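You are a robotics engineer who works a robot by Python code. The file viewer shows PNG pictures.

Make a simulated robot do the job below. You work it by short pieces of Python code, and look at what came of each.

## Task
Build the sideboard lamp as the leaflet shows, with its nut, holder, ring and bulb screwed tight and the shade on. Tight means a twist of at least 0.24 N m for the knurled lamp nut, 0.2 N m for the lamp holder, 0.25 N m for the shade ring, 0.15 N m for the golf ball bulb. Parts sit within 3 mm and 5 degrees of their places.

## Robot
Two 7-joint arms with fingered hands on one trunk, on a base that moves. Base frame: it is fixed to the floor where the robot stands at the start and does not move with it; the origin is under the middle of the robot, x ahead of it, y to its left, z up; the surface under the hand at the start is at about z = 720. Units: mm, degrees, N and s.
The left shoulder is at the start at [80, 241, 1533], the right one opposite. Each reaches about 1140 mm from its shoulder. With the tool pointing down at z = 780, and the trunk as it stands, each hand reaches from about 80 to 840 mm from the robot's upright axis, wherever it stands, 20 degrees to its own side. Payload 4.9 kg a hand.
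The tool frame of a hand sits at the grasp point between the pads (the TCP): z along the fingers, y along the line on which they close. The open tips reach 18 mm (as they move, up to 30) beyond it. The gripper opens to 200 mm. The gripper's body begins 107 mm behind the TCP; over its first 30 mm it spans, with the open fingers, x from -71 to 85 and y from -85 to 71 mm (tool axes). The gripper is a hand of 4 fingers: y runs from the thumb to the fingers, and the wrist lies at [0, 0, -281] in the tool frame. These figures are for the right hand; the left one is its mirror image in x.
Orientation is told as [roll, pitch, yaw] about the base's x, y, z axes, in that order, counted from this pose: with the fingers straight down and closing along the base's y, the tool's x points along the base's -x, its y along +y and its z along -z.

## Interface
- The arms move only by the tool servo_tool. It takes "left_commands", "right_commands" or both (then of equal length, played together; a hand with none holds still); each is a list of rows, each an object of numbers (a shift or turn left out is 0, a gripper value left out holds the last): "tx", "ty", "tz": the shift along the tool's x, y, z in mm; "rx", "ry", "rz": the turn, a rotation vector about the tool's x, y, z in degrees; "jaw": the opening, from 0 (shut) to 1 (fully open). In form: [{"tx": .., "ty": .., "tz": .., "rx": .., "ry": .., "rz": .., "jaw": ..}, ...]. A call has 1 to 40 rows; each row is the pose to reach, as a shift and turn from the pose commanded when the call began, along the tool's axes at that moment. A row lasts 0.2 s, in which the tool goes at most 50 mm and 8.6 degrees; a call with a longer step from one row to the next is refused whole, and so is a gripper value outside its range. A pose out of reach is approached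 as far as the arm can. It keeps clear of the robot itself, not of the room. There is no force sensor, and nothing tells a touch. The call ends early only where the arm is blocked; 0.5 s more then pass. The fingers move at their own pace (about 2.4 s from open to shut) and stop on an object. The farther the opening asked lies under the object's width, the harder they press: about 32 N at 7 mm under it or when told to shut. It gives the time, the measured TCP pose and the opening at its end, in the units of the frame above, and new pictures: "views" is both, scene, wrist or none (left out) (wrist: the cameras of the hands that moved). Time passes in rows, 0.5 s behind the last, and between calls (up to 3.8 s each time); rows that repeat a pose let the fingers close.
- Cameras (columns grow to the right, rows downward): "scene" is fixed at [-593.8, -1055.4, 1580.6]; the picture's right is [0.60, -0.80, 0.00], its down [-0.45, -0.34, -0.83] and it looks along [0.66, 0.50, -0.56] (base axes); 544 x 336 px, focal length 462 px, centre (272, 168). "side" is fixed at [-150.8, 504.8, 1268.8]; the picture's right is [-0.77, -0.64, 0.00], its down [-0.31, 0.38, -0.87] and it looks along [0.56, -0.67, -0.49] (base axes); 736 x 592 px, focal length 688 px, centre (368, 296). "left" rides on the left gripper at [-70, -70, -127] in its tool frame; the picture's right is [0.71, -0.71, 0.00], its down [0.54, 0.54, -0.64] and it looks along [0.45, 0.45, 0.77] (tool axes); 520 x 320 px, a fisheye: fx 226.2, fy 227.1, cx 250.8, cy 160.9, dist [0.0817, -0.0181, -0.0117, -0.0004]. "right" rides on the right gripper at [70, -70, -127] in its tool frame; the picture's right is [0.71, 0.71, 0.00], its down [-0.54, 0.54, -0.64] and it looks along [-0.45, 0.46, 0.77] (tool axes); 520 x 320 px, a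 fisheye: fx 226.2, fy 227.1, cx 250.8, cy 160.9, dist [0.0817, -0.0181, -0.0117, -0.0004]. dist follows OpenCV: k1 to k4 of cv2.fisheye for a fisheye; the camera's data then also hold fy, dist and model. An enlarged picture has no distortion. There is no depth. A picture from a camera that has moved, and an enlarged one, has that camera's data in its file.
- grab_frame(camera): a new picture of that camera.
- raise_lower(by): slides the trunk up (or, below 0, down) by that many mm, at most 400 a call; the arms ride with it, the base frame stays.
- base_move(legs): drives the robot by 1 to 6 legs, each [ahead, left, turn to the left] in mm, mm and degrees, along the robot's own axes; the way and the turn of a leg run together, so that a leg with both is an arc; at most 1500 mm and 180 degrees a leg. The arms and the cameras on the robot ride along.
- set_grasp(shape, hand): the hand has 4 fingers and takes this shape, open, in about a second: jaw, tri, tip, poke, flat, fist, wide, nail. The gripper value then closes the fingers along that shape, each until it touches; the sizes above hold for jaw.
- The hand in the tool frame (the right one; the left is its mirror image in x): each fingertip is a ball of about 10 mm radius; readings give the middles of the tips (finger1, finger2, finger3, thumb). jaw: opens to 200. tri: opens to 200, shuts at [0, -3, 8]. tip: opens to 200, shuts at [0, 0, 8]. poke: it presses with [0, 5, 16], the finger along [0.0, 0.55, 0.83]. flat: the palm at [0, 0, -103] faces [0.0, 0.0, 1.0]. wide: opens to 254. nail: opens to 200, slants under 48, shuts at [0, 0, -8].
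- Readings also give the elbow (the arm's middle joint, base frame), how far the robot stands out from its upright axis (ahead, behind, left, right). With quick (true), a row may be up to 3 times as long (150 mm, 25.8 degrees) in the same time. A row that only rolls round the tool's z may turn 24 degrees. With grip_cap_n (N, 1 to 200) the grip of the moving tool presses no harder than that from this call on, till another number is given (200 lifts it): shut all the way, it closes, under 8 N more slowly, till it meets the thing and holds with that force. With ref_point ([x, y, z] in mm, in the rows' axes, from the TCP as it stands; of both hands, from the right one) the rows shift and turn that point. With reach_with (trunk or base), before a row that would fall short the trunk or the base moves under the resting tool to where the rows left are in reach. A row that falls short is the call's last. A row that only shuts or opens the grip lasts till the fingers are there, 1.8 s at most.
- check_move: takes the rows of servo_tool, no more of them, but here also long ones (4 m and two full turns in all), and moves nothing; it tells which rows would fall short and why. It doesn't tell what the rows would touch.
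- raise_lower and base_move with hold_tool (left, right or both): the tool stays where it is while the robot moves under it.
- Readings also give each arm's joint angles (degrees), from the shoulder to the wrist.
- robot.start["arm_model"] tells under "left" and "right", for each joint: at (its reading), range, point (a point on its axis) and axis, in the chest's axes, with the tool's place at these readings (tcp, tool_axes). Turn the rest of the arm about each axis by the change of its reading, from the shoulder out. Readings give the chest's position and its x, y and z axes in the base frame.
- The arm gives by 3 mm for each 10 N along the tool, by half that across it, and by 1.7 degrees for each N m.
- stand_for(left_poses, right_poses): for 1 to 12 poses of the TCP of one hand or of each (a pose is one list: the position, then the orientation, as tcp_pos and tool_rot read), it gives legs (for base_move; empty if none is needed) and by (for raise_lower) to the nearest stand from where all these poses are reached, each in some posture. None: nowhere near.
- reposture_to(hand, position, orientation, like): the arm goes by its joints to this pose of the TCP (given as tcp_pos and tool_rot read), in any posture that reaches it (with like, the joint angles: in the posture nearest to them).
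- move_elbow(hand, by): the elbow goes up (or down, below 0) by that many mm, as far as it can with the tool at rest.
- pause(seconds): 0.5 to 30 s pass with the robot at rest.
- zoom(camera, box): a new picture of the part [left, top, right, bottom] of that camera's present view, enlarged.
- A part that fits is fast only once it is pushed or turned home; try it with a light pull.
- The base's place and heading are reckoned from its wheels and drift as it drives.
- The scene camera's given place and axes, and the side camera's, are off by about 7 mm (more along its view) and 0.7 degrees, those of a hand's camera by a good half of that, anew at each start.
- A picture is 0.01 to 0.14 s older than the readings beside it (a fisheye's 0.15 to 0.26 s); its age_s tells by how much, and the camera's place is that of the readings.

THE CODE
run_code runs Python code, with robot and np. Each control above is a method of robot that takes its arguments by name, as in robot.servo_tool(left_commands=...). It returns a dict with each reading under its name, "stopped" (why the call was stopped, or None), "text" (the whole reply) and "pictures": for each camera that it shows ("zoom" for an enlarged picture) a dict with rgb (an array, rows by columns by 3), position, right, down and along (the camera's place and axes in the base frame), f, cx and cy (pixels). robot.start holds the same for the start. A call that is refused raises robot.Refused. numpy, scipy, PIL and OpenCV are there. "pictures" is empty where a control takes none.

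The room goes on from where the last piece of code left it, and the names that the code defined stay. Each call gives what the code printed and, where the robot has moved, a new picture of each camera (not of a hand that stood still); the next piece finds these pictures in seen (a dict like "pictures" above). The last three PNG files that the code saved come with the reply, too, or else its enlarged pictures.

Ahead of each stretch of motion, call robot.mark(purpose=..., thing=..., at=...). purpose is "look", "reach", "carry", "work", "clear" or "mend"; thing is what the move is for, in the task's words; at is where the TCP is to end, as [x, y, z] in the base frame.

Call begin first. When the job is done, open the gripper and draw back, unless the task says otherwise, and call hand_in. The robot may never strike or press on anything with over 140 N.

Request:
begin()

```text
The code runs in /workdir/runs/start0.
time_s: 0.0
left_tcp_pos: [665.5, 85.4, 984.8]
left_tool_rot: [0.2, 0.1, -0.1]
left_grip_width: 200.1
left_shape: jaw
left_fingertips: [[-109.7, -0.1, 8.0], [0.2, 110.1, 7.6], [109.4, 0.2, 8.1], [0.4, -110.7, 7.9]]
left_joint angles: [-16.9, 22.3, 2.8, 92.2, -1.2, -114.4, 103.8]
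left_elbow: [279.9, 181.7, 1133.6]
right_tcp_pos: [621.7, -464.0, 974.0]
right_tool_rot: [0.0, 0.1, 0.0]
right_grip_width: 199.6
right_shape: jaw
right_fingertips: [[109.3, -0.7, 8.2], [0.1, 109.2, 7.4], [-109.3, -0.4, 7.6], [-0.4, -110.3, 8.0]]
right_joint angles: [56.3, 25.0, -45.3, 94.9, 18.9, -111.8, -96.5]
right_elbow: [224.7, -403.0, 1140.8]
trunk travel left (down, up): [-551.0, 289.0]
robot x, y, heading: [1.0, -0.8, 0.1]
stands out: [786.0, 300.0, 336.0, 584.0]
chest position: [6.2, -2.0, 1532.6]
chest axes: [[1.0, 0.0, -0.004], [0.0, 1.0, 0.0015], [0.004, -0.0015, 1.0]]
at 0 s; pictures: scene, right, left, side
```

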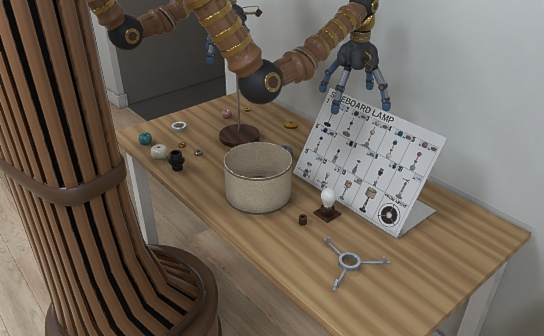

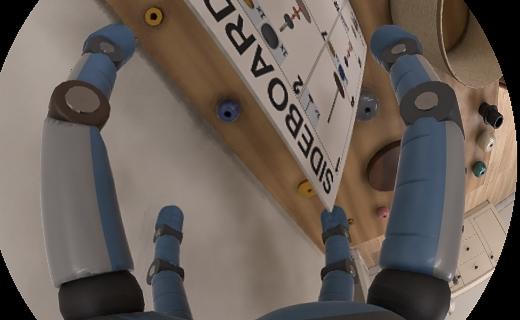

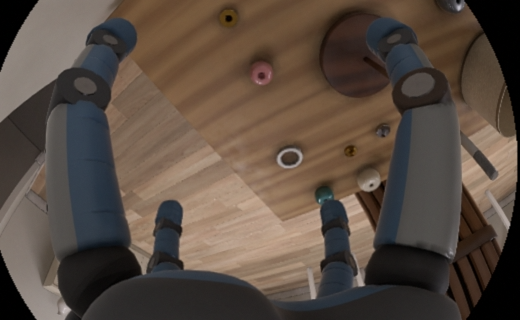

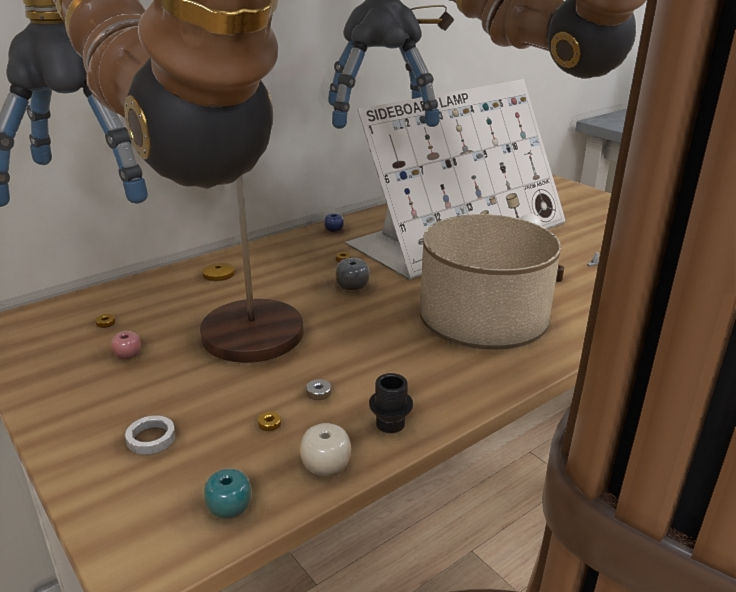

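```python
from PIL import Image
import cv2
print(robot.start.keys())
print(robot.start['arm_model'])
def Z(cam,box,name=None):
    r=robot.zoom(camera=cam,box=box)
    p=r['pictures']['zoom']
    if name: Image.fromarray(p['rgb']).save(name)
    return p
p=Z('scene',[290,80,450,240],'a.png'); print(p['rgb'].shape,{k:v for k,v in p.items() if k!='rgb'})
p=Z('side',[350,70,580,280],'b.png'); print(p['rgb'].shape)
```

```text
dict_keys(['stopped', 'text', 'time_s', 'left_tcp_pos', 'left_tool_rot', 'left_grip_width', 'left_shape', 'left_fingertips', 'left_joint angles', 'left_elbow', 'right_tcp_pos', 'right_tool_rot', 'right_grip_width', 'right_shape', 'right_fingertips', 'right_joint angles', 'right_elbow', 'trunk travel left (down, up)', 'robot x, y, heading', 'stands out', 'chest position', 'chest axes', 'pictures', 'arm_model'])
{'left': {'at': [-16.87, 22.33, 2.78, 92.24, -1.18, -114.36, 103.8], 'range': [[-107.0, 107.0], [-66.0, 124.0], [-147.0, 147.0], [2.0, 147.0], [-164.0, 164.0], [-115.0, 115.0], [-172.0, 172.0]], 'point': [[73.4, 243.4, 110.4], [73.9, 243.2, 0.1], [123.1, 228.2, -123.8], [275.2, 184.1, -397.0], [408.3, 150.6, -379.2], [655.8, 89.8, -261.6], [656.3, 89.6, -331.6]], 'axis': [[-0.004, 0.0015, 1.0], [-0.2902, -0.957, 0.0003], [-0.3672, 0.1116, 0.9234], [-0.2469, -0.9688, 0.0189], [-0.8817, 0.2166, -0.4191], [-0.2386, -0.9711, 0.0002], [-0.0071, 0.002, 1.0]], 'slides': [False, False, False, False, False, False, False], 'tcp': [657.8, 89.2, -542.3], 'tool_axes': [[-1.0, 0.0, -0.0071], [0.0001, 1.0, -0.002], [0.0071, -0.002, -1.0]]}, 'right': {'at': [56.27, 24.98, -45.33, 94.94, 18.86, -111.79, -96.48], 'range': [[-107.0, 107.0], [-66.0, 124.0], [-147.0, 147.0], [2.0, 147.0], [-164.0, 164.0], [-115.0, 115.0], [-172.0, 172.0]], 'point': [[73.4, -238.5, 111.1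], [73.9, -238.7, 0.8], [105.8, -286.0, -120.6], [219.4, -401.9, -391.5], [354.2, -430.6, -377.8], [612.4, -459.8, -271.8], [612.9, -459.9, -341.8]], 'axis': [[0.004, -0.0015, -1.0], [-0.8317, -0.5553, -0.0025], [0.2381, -0.3525, -0.905], [-0.2279, -0.9261, 0.3008], [0.9201, -0.1038, 0.3777], [-0.1127, -0.9936, 0.0015], [0.0068, -0.0023, -1.0]], 'slides': [False, False, False, False, False, False, False], 'tcp': [614.3, -460.4, -552.5], 'tool_axes': [[-1.0, -0.0003, -0.0068], [-0.0002, 1.0, -0.0023], [0.0068, -0.0023, -1.0]]}}
(336, 544, 3) {'position': array([ -593.8, -1055.4,  1580.6]), 'right': array([ 0.6007, -0.7995,  0.    ]), 'down': array([-0.4483, -0.3368, -0.828 ]), 'along': array([ 0.662 ,  0.4974, -0.5607]), 'f': 969.3, 'cx': 66.2, 'cy': 184.8, 'age_s': 0.054}
(592, 736, 3)
at 0 s; pictures: a.png, b.png
```

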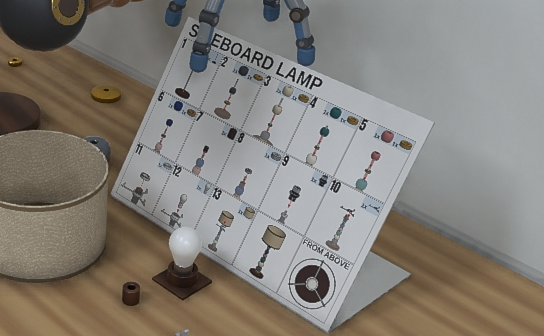

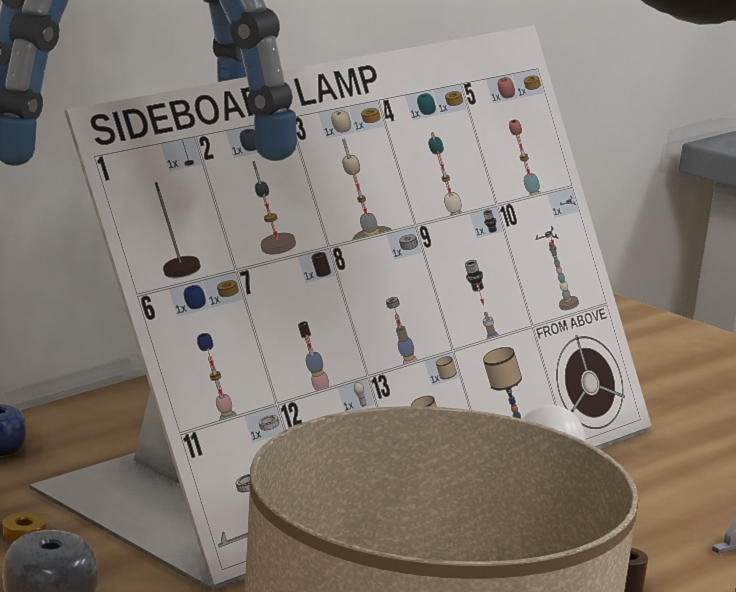

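```python
p=Z('side',[370,105,470,185],'a.png')
p=Z('side',[440,85,545,170],'b.png')
p=Z('side',[385,150,490,235],'c.png')
```

```text
at 0 s; pictures: a.png, b.png, c.png
```

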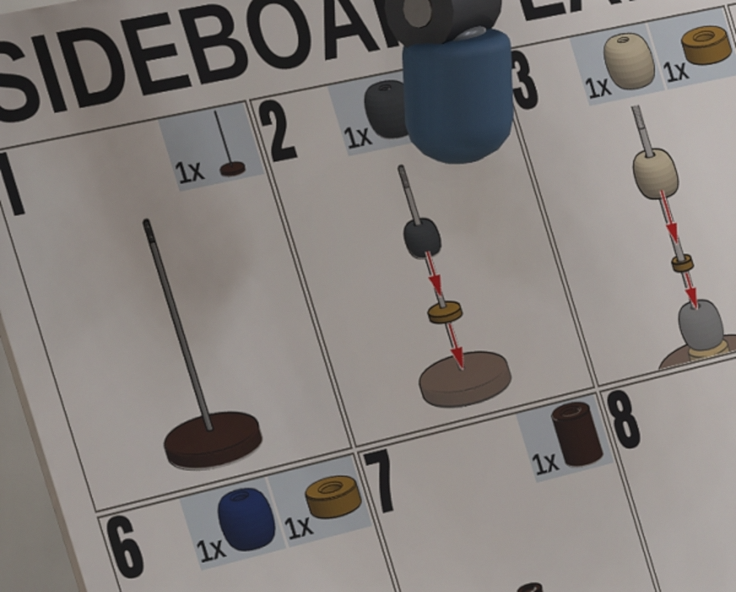

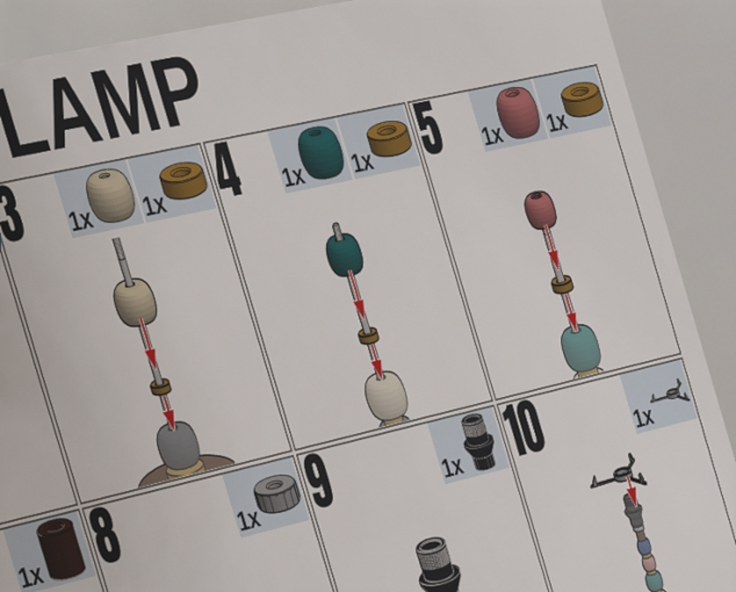

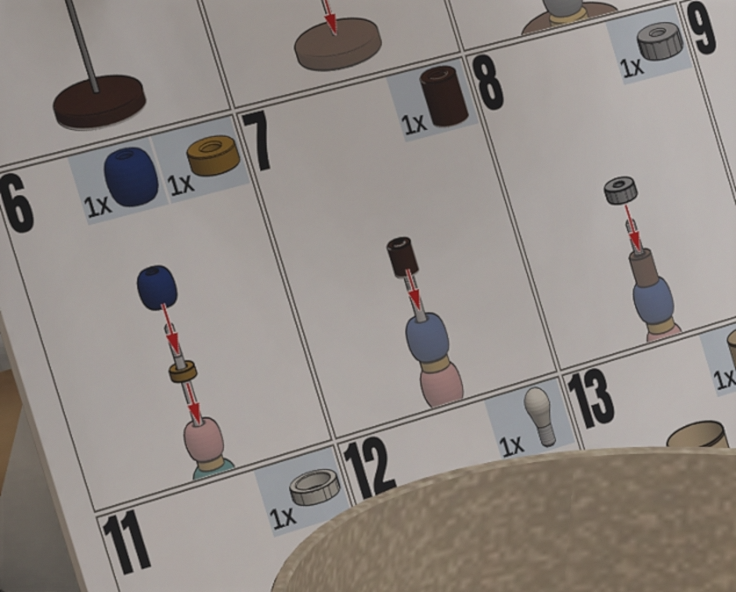

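```python
p=Z('side',[465,130,570,220],'a.png')
def ZZ(cam,box,name,s=2):
    p=Z(cam,box); im=Image.fromarray(p['rgb']); im.resize((im.width*s,im.height*s),Image.LANCZOS).save(name); return p
p=ZZ('scene',[290,150,380,206],'b.png')
p=ZZ('scene',[335,175,425,235],'c.png')
```

```text
at 0 s; pictures: a.png, b.png, c.png
```

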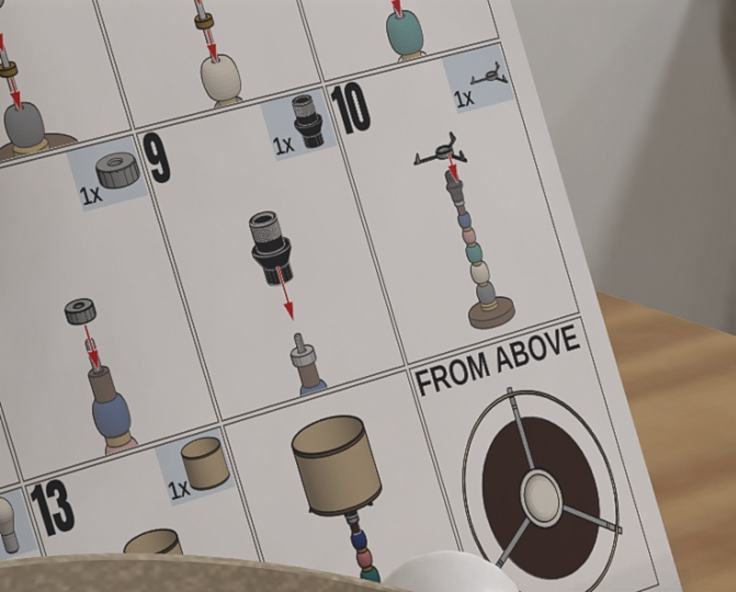

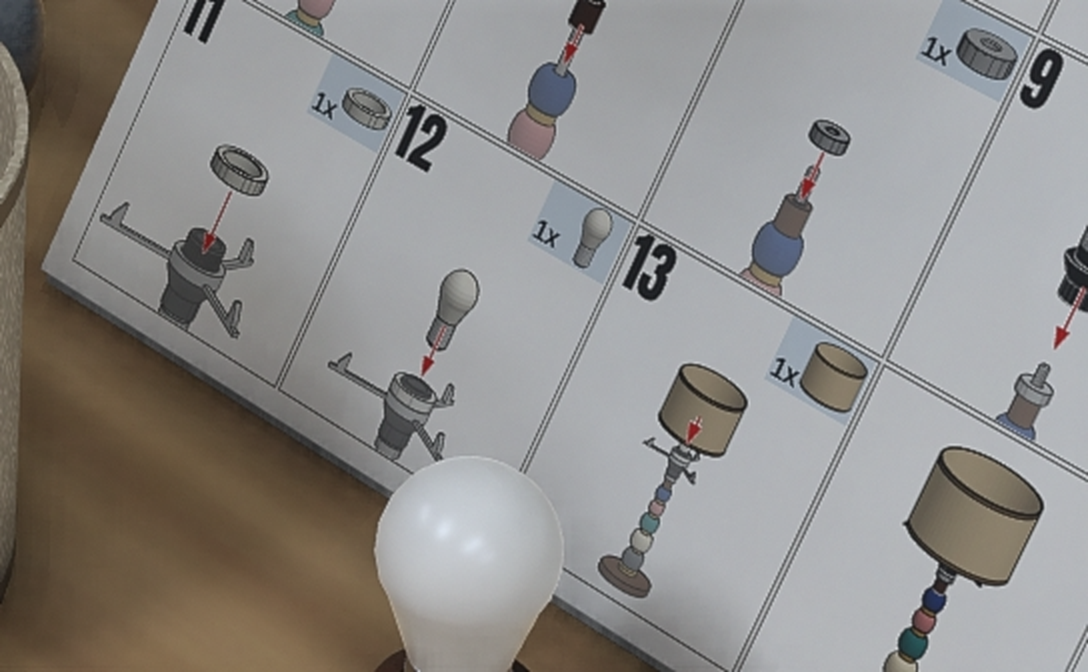

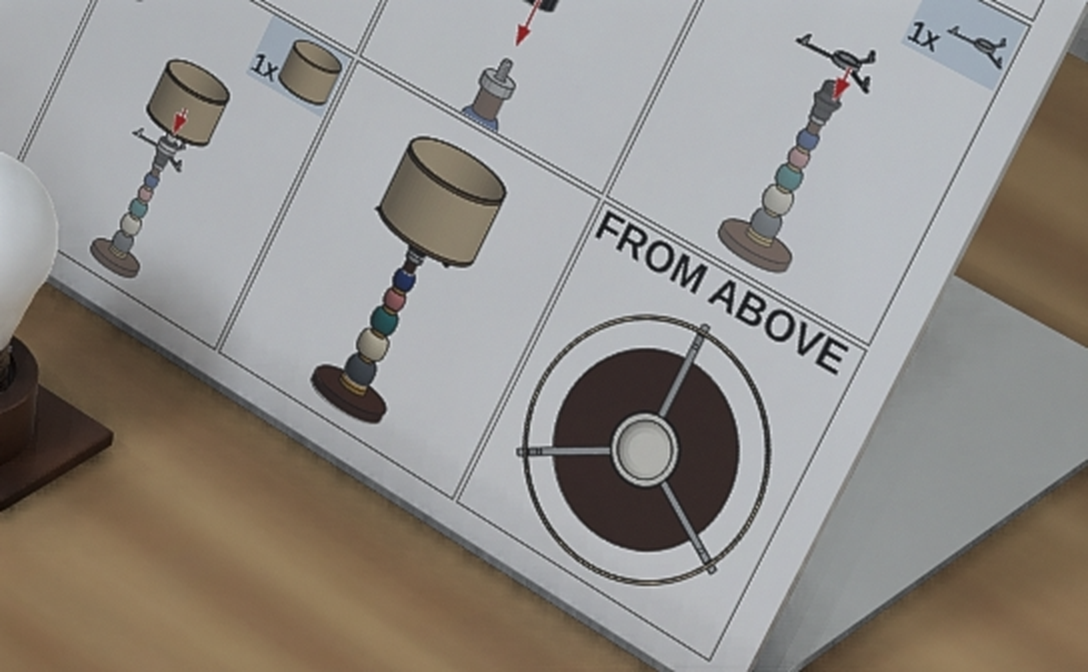

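```python
p=Z('side',[70,230,320,430],'a.png')
p=Z('side',[190,350,430,540],'b.png')
p=Z('side',[270,190,420,310],'c.png')
```

```text
at 0 s; pictures: a.png, b.png, c.png
```

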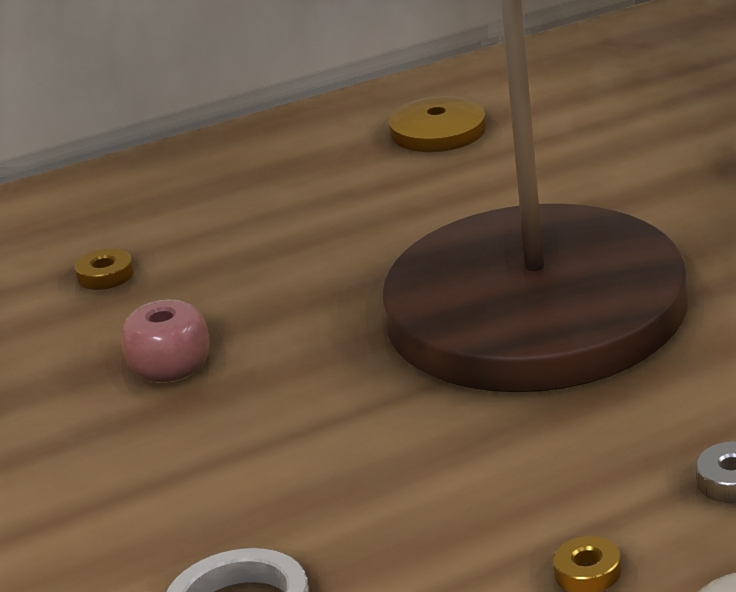

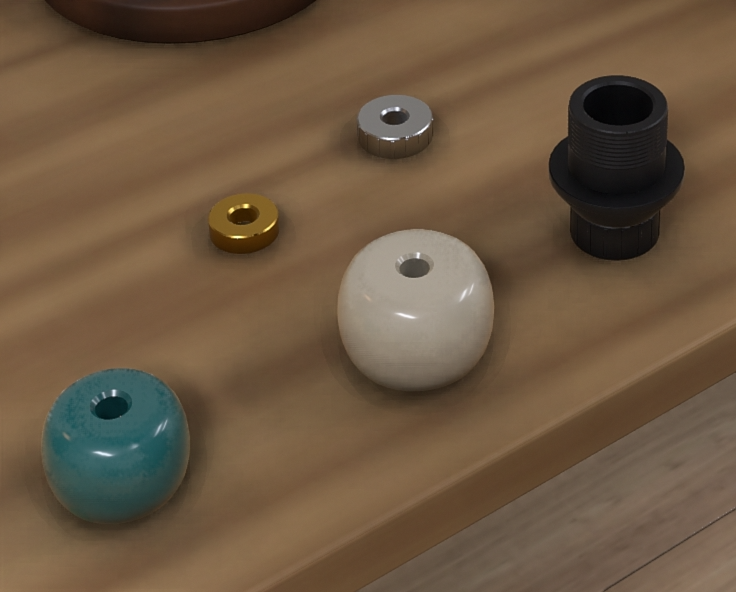

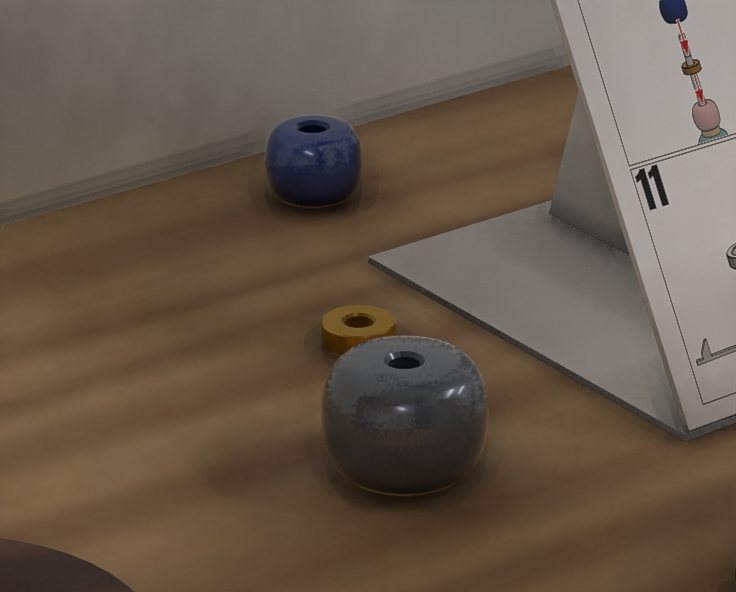

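```python
p=ZZ('scene',[130,90,310,200],'a.png')
p=ZZ('scene',[280,180,410,300],'b.png')
p=ZZ('scene',[300,95,400,160],'c.png')
```

```text
at 0 s; pictures: a.png, b.png, c.png
```

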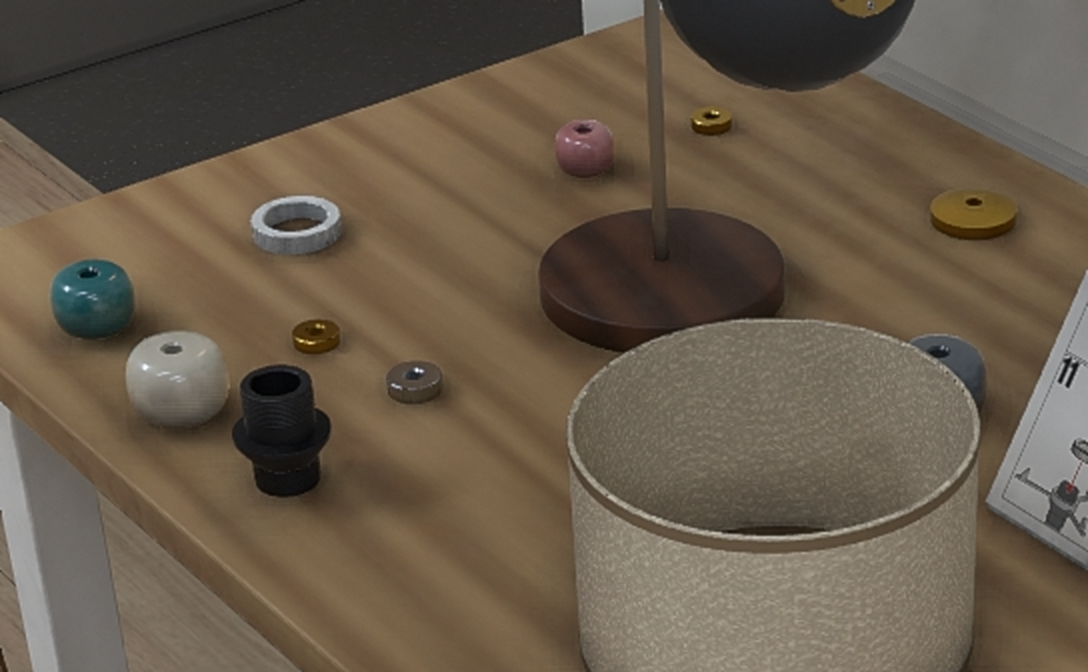

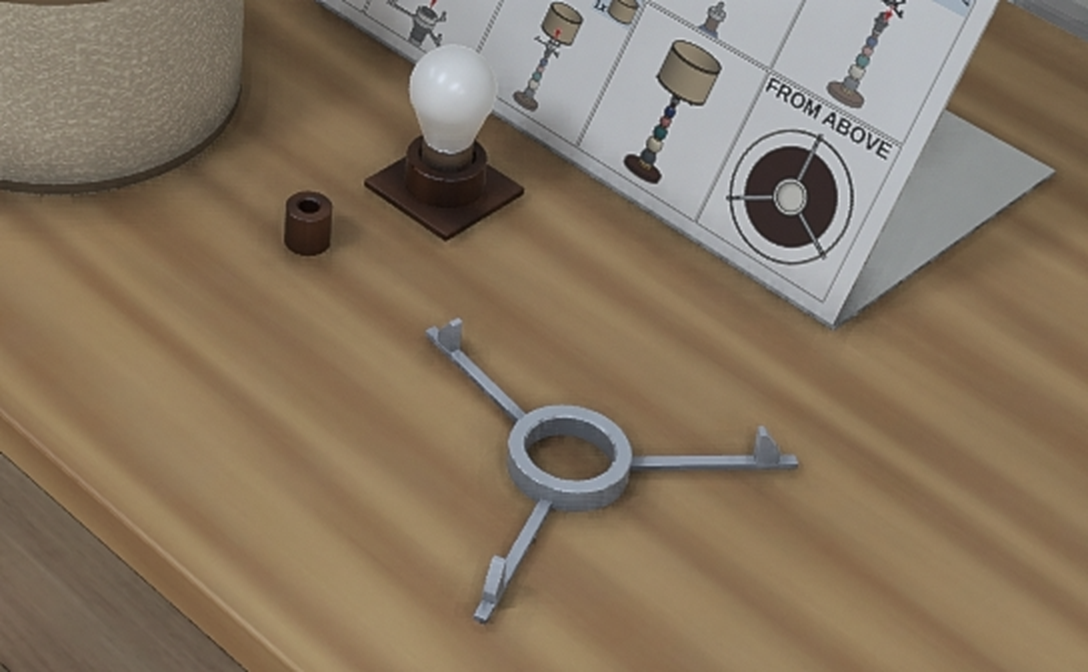

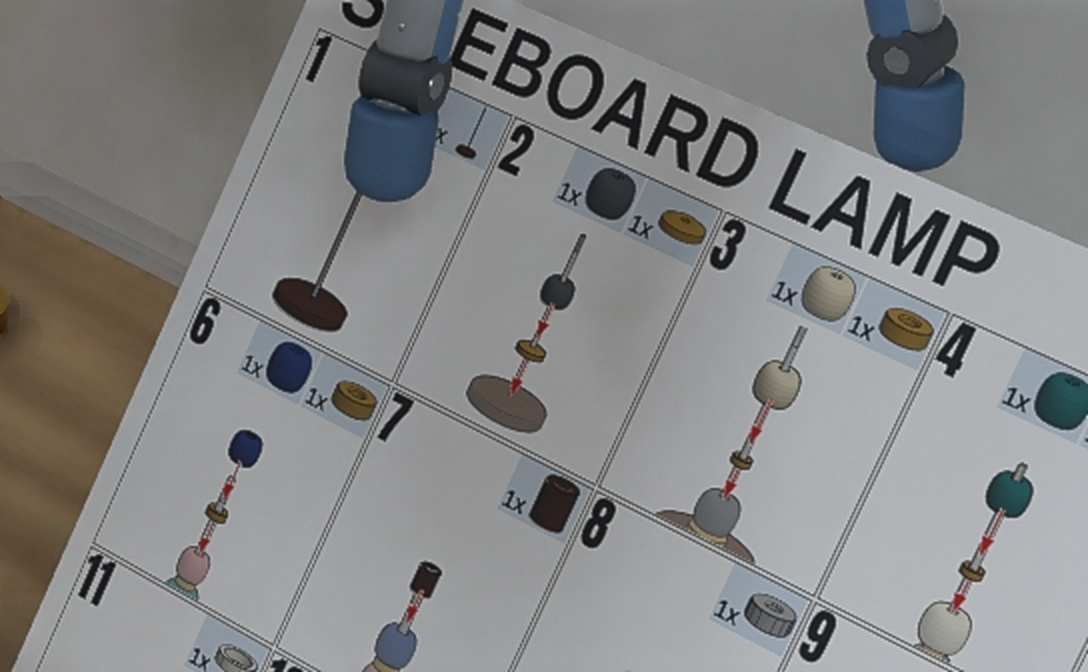

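```python
S0={}
for c in ['scene','side','left','right']:
    S0[c]=robot.grab_frame(camera=c)['pictures'][c]
    print(c,{k:v for k,v in S0[c].items() if k!='rgb'})
for c in ['left','right']:
    im=Image.fromarray(S0[c]['rgb']); im.resize((im.width*3,im.height*3),Image.LANCZOS).save(c+'.png')
p=Z('left',[330,10,510,200],'a.png');print({k:v for k,v in p.items() if k!='rgb'})
```

```text
scene {'position': array([ -593.8, -1055.4,  1580.6]), 'right': array([ 0.6007, -0.7995,  0.    ]), 'down': array([-0.4483, -0.3368, -0.828 ]), 'along': array([ 0.662 ,  0.4974, -0.5607]), 'f': 461.6, 'cx': 272.0, 'cy': 168.0, 'age_s': 0.054}
side {'position': array([-150.8,  504.8, 1268.8]), 'right': array([-0.772 , -0.6356,  0.    ]), 'down': array([-0.3094,  0.3758, -0.8735]), 'along': array([ 0.5552, -0.6744, -0.4867]), 'f': 687.7, 'cx': 368.0, 'cy': 296.0, 'age_s': 0.091}
left {'position': array([ 735.8,   15.5, 1111.9]), 'right': array([-0.707 , -0.7072, -0.0024]), 'down': array([-0.5421,  0.5398,  0.6441]), 'along': array([-0.4541,  0.4567, -0.7649]), 'f': 226.2, 'cx': 250.8, 'cy': 160.9, 'fy': 227.1, 'dist': array([ 0.0817, -0.0181, -0.0117, -0.0004]), 'model': 'fisheye', 'age_s': 0.232}
right {'position': array([ 552.9, -532. , 1100.8]), 'right': array([-7.073e-01,  7.069e-01,  5.000e-04]), 'down': array([0.5417, 0.5415, 0.6429]), 'along': array([ 0.4543,  0.455 , -0.7659]), 'f': 226.2, 'cx': 250.8, 'cy': 160.9, 'fy': 227.1, 'dist': array([ 0.0817, -0.0181, -0.0117, -0.0004]), 'model': 'fisheye', 'age_s': 0.194}
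{'position': array([ 735.8,   15.5, 1111.9]), 'right': array([-0.707 , -0.7072, -0.0024]), 'down': array([-0.5421,  0.5398,  0.6441]), 'along': array([-0.4541,  0.4567, -0.7649]), 'f': 213.2, 'cx': 62.5, 'cy': 457.2, 'age_s': 0.232}
at 0 s; pictures: left.png, right.png, a.png
```

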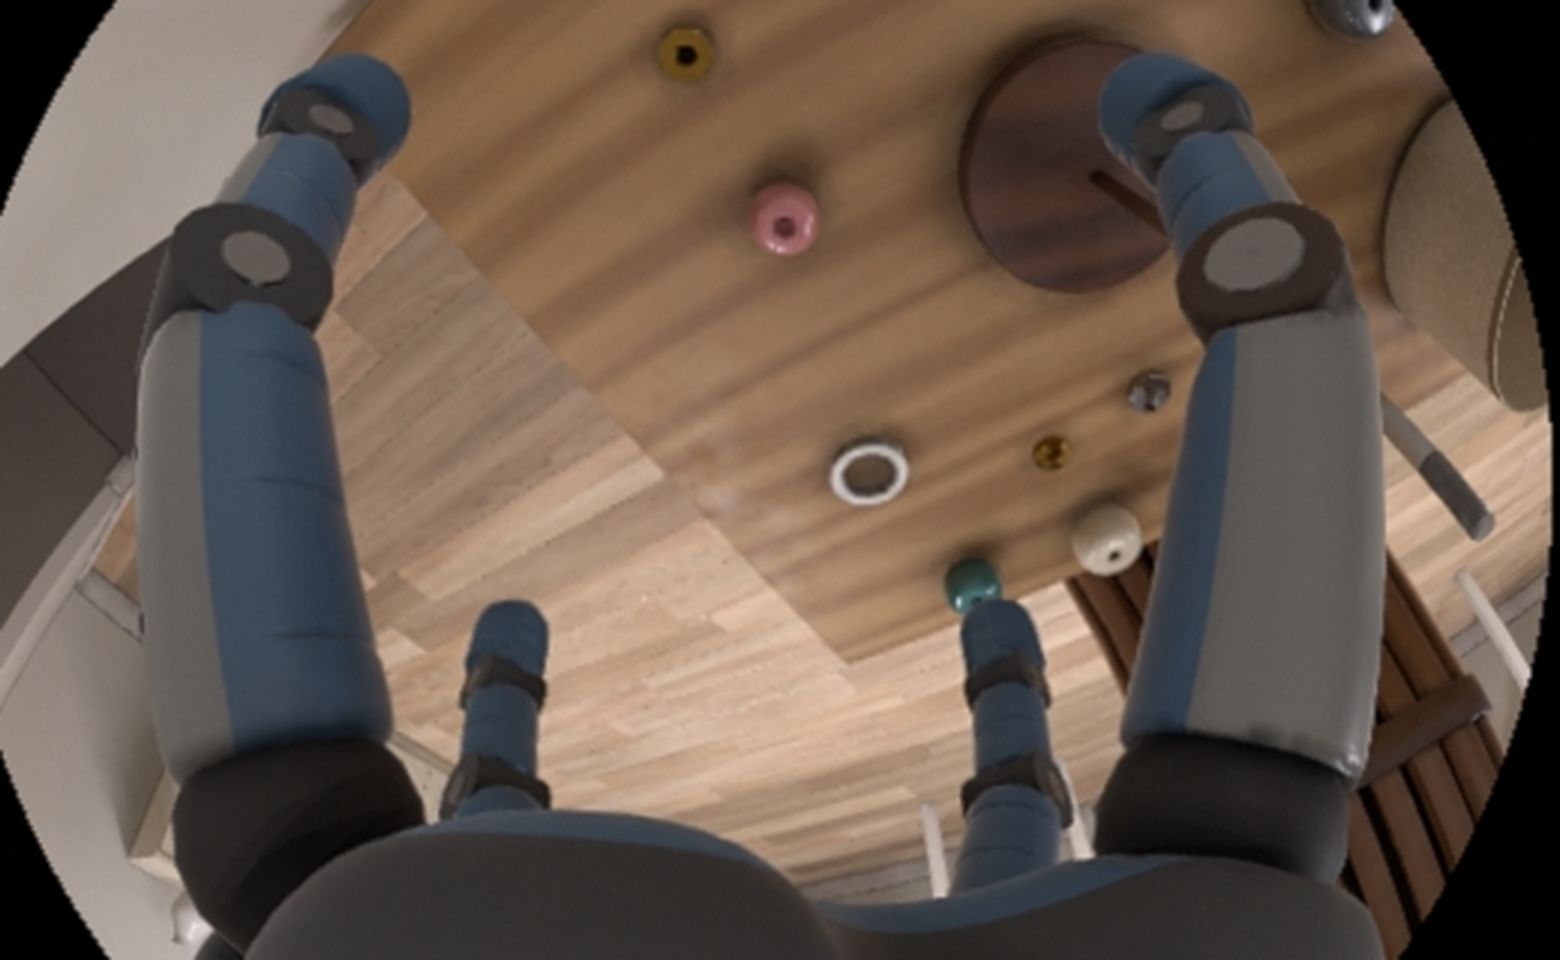

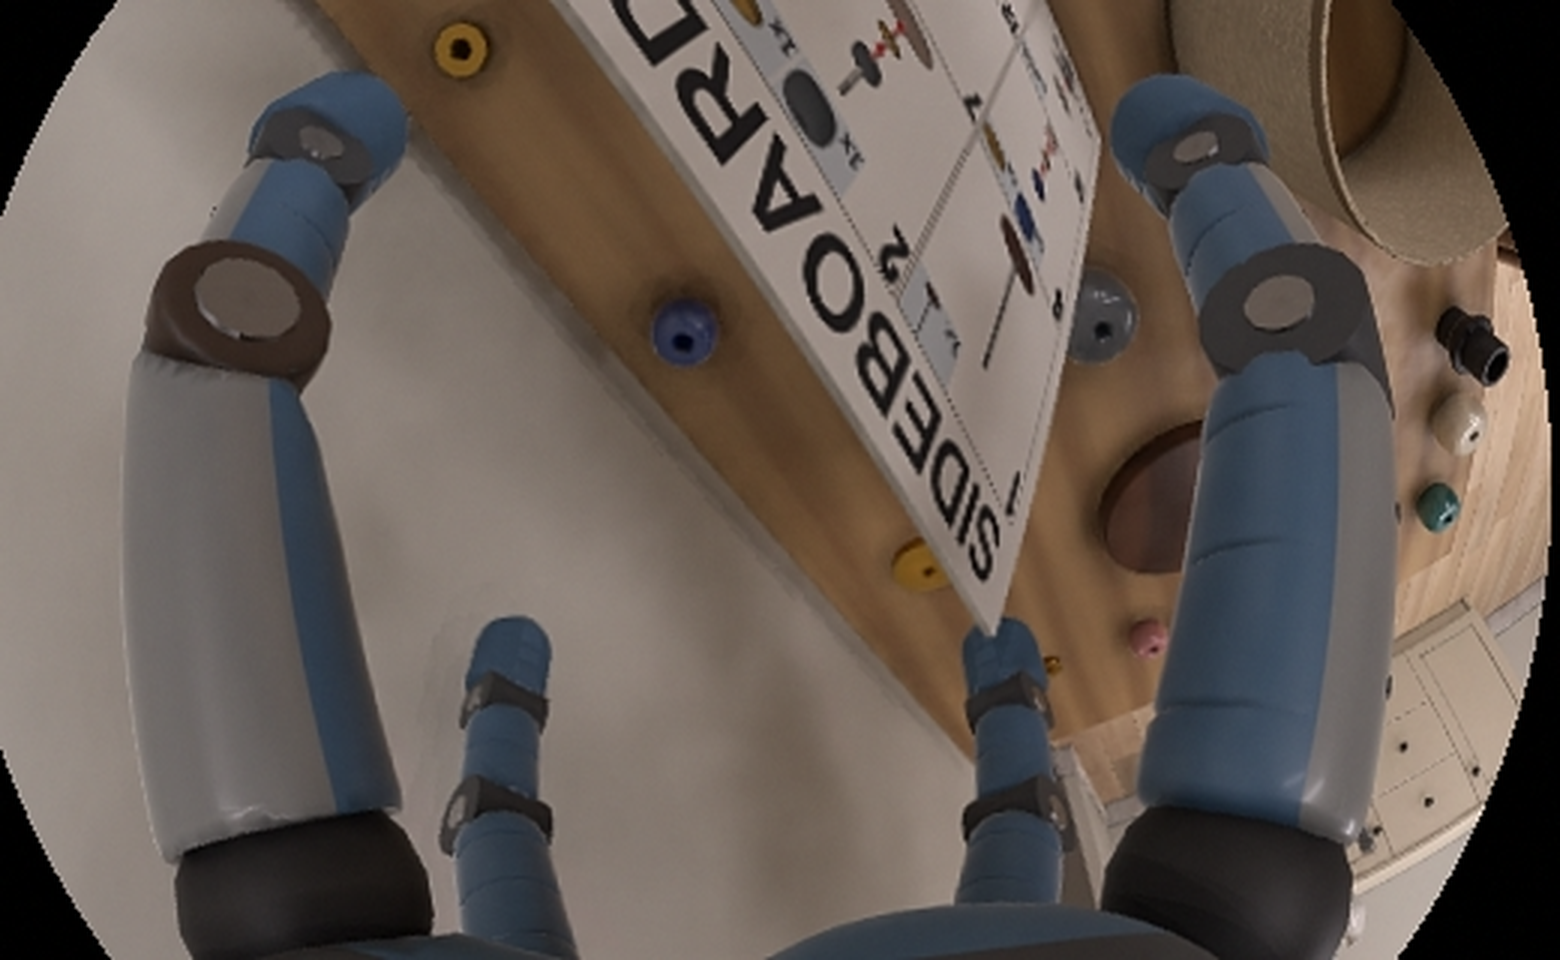

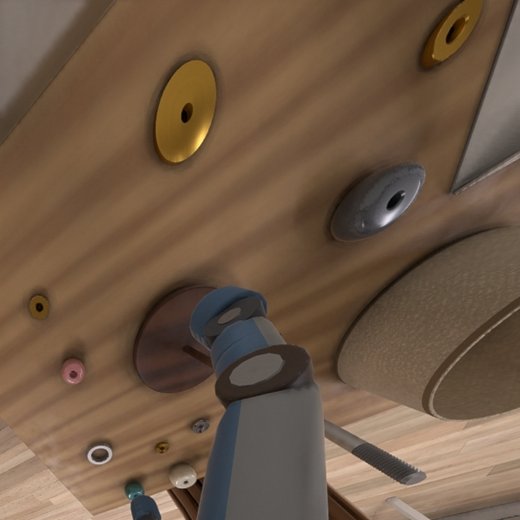

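```python
from scipy.spatial.transform import Rotation as Rot
from scipy.optimize import least_squares
np.set_printoptions(precision=2,suppress=True,linewidth=160)
def camR(p):
    M=np.array([p['right'],p['down'],p['along']],float).T
    U,s,Vt=np.linalg.svd(M); return U@Vt
def pix2cam(p,u,v):
    if p.get('model')=='fisheye':
        x=(u-p['cx'])/p['f']; y=(v-p['cy'])/p['fy']; td=np.hypot(x,y); k=p['dist']; t=td
        for i in range(20):
            t=t-(t*(1+k[0]*t**2+k[1]*t**4+k[2]*t**6+k[3]*t**8)-td)/(1+3*k[0]*t**2+5*k[1]*t**4+7*k[2]*t**6+9*k[3]*t**8)
        d=np.array([x/td*np.sin(t),y/td*np.sin(t),np.cos(t)])
    else:
        d=np.array([(u-p['cx'])/p['f'],(v-p['cy'])/p['f'],1.]); d/=np.linalg.norm(d)
    return d
def cam2pix(p,c):
    c=np.asarray(c,float)
    if p.get('model')=='fisheye':
        r=np.hypot(c[...,0],c[...,1]); t=np.arctan2(r,c[...,2]); k=p['dist']
        td=t*(1+k[0]*t**2+k[1]*t**4+k[2]*t**6+k[3]*t**8)
        return np.stack([p['cx']+p['f']*td*c[...,0]/r,p['cy']+p['fy']*td*c[...,1]/r],-1)
    return np.stack([p['cx']+p['f']*c[...,0]/c[...,2],p['cy']+p['f']*c[...,1]/c[...,2]],-1)
def ray(p,u,v): return np.array(p['position'],float),camR(p)@pix2cam(p,u,v)
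def proj(p,X): return cam2pix(p,(np.asarray(X,float)-p['position'])@camR(p))
def onz(p,u,v,z):
    o,d=ray(p,u,v); return o+d*(z-o[2])/d[2]
def tri(rays):
    A=np.zeros((3,3));b=np.zeros(3)
    for o,d in rays:
        M=np.eye(3)-np.outer(d,d);A+=M;b+=M@o
    X=np.linalg.solve(A,b)
    return X,[round(float(np.linalg.norm(np.cross(X-o,d))),1) for o,d in rays]
obs={
'cap':dict(side=(218,268),scene=(291,124),right=(309,190)),
'pink':dict(side=(125,337),scene=(226.5,111),left=(261.7,76)),
'teal':dict(side=(226,480),scene=(144.5,135)),
'cream':dict(side=(324,435),scene=(158,147.5),left=(371.5,185),right=(491.5,145.5)),
'grey':dict(side=(352,263),scene=(285,148),right=(367.5,110),left=(458,1)),
'blue':dict(side=(333.7,216),right=(227.5,114)),
'spA':dict(side=(104.5,319),scene=(247.7,109),left=(228.5,18.5)),
'spB':dict(side=(269,419),scene=(182,144.5),left=(350.5,151)),
'nut':dict(side=(318.5,387),scene=(198.5,151.5),left=(383,131)),
'ring':dict(side=(150,429),scene=(179,125),left=(290,158)),
'holder':dict(side=(391.5,382),scene=(175.5,152.7),right=(498,123)),
'rodfoot':dict(side=(251,319),scene=(239,132),left=(366,60)),
}
for k,o in obs.items():
    print(k,*tri([ray(S0[c],*uv) for c,uv in o.items()]))
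print('spC',onz(S0['side'],343,255,728))
print('spD',onz(S0['right'],153.5,16.5,728))
print('sleeve',onz(S0['scene'],303,218,745), 'carrier',onz(S0['scene'],350,260,730),'bulb',onz(S0['scene'],327,213,725))
print('rodtop',tri([ray(S0['left'],495,174.5),(np.array([545,-60,700.]),np.array([0,0,1.]))]))
for uv in [(332,88),(447,138),(401,236),(294,176)]: print(onz(S0['scene'],*uv,720))
```

```text
cap [ 731.   -153.74  723.31] [5.1, 15.5, 12.3]
pink [632.04  91.24 737.7 ] [8.6, 9.1, 2.5]
teal [296.84 187.55 746.03] [8.2, 8.2]
cream [259.49  75.73 758.46] [5.7, 12.2, 4.5, 11.4]
grey [ 523.9  -274.66  755.61] [2.2, 12.2, 9.6, 7.6]
blue [ 711.62 -429.2   745.89] [4.8, 4.8]
spA [734.97  64.53 714.34] [9.6, 10.6, 2.9]
spB [361.85  67.03 718.09] [7.7, 7.7, 0.8]
nut [358.83 -18.94 720.65] [6.6, 6.5, 1.3]
ring [451.21 176.95 724.57] [8.2, 8.7, 1.8]
holder [246.89 -24.22 780.45] [3.1, 11.5, 9.4]
rodfoot [533.04 -60.49 736.57] [8.4, 8.7, 1.7]
spC [ 597.84 -333.38  728.  ]
spD [ 673.88 -626.14  728.  ]
sleeve [ 246.13 -532.24  745.  ] carrier [ 196.32 -709.46  730.  ] bulb [ 326.39 -562.81  725.  ]
rodtop (array([ 545.03,  -60.08, 1031.03]), [0.1, 0.1])
[1093.04 -123.37  720.  ]
[ 966.2  -688.39  720.  ]
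[ 369.07 -772.6   720.  ]
[ 428.1 -376.8  720. ]
at 0 s; pictures: none, as the robot has not moved
```

```python
from PIL import ImageDraw
import pickle
STATE={'r':robot.start}
def toolR(rpy):
    return Rot.from_euler('xyz',rpy,degrees=True).as_matrix()@np.diag([-1.,1,-1])
def pose(h,r=None):
    r=r or STATE['r']; return np.array(r[h+'_tcp_pos'],float),toolR(r[h+'_tool_rot'])
for h in ['left','right']:
    t,R=pose(h); print(h,R.T@(S0[h]['position']-t)); print((R.T@camR(S0[h])).T.round(4).tolist())
SIZE={'scene':(544,336),'side':(736,592),'left':(520,320),'right':(520,320)}
def zoomat(cam,uv,half=None):
    W,H=SIZE[cam]
    if cam in('scene','side'):
        hw,hh=W/12,H/12
        if half: hw,hh=half*W/H,half
    else: hw=hh=half or 30
    u=min(max(uv[0],hw),W-hw); v=min(max(uv[1],hh),H-hh)
    p=Z(cam,[int(round(u-hw)),int(round(v-hh)),int(round(u+hw)),int(round(v+hh))]); p['cam']=cam
    if cam in('left','right'): p['tool']=pose(cam)
    return p
def montage(items,name,cell=300,cols=5):
    # items: (pic, centre uv, half size, label, overlays)
    rows=(len(items)+cols-1)//cols
    M=Image.new('RGB',(cell*min(cols,len(items)),cell*rows))
    for i,it in enumerate(items):
        p,c,hs,lab=it[:4]; ov=it[4] if len(it)>4 else []
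        x0,y0=int(round(c[0]-hs)),int(round(c[1]-hs)); s=cell/(2*hs)
        im=Image.fromarray(p['rgb']).crop((x0,y0,x0+2*hs,y0+2*hs)).resize((cell,cell),Image.BICUBIC)
        d=ImageDraw.Draw(im)
        for pts,col in ov:
            for q in np.atleast_2d(pts):
                x,y=(q[0]-x0)*s,(q[1]-y0)*s; d.ellipse([x-1,y-1,x+1,y+1],fill=col)
        d.text((3,3),f'{i} {lab}',fill=(255,255,0))
        M.paste(im,((i%cols)*cell,(i//cols)*cell))
        p.setdefault('crop',{})[lab]=(x0,y0,s,(i%cols)*cell,(i//cols)*cell)
    M.save(name)
obs['spC']=dict(side=(343,255)); obs['spD']=dict(right=(153.5,16.5))
P0={}
items={c:[] for c in SIZE}
for k,o in obs.items():
    for c,uv in o.items():
        p=zoomat(c,uv); P0[k,c]=p
        o_,d_=ray(S0[c],*uv); cc=proj(p,o_+d_*1000)
        items[c].append((p,cc,{'scene':50,'side':100,'left':120,'right':120}[c],k+' '+c))
        if c in('left','right'): print(k,c,p['f'],p['cx'],p['cy'],p['along'],cc)
montage(items['side'],'a.png');montage(items['scene'],'b.png');montage(items['left']+items['right'],'c.png')
```

```text
left [ -70.2   -69.33 -127.47]
[[0.7058, -0.7084, 0.0012], [0.5441, 0.541, -0.6412], [0.4536, 0.4532, 0.7673]]
right [  69.02  -68.   -126.68]
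[[0.7073, 0.7069, 0.0007], [-0.5406, 0.5415, -0.6439], [-0.4556, 0.455, 0.7651]]
cap right 1803.6 -226.1 15.2 [ 0.45  0.46 -0.77] [247.9  251.26]
pink left 1725.1 166.8 943.6 [-0.45  0.46 -0.76] [253.06 274.38]
cream left 1478.3 -622.0 78.3 [-0.45  0.46 -0.76] [232.64 248.27]
cream right 121.2 259.8 259.8 [ 0.45  0.46 -0.77] [454.04 247.42]
grey right 1435.8 -576.7 628.6 [ 0.45  0.46 -0.77] [230.69 277.84]
grey left 331.2 -190.4 710.1 [-0.45  0.46 -0.76] [324.88 314.02]
blue right 1860.1 456.2 658.3 [ 0.45  0.46 -0.77] [261.98 268.91]
spA left 1425.1 429.4 1187.2 [-0.45  0.46 -0.76] [272.21 187.39]
spB left 1641.6 -514.8 339.3 [-0.45  0.46 -0.76] [247.19 263.94]
nut left 1389.7 -663.1 476.9 [-0.45  0.46 -0.76] [233.47 274.92]
ring left 1893.5 -76.8 285.2 [-0.45  0.46 -0.76] [253.86 260.83]
holder right 247.8 -11.6 531.2 [ 0.45  0.46 -0.77] [416.5  465.83]
rodfoot left 1279.3 -513.9 937.0 [-0.45  0.46 -0.76] [227.55 290.16]
spD right 1186.6 880.1 1089.2 [ 0.45  0.46 -0.77] [272.96 191.74]
at 0 s; pictures: a.png, b.png, c.png
```

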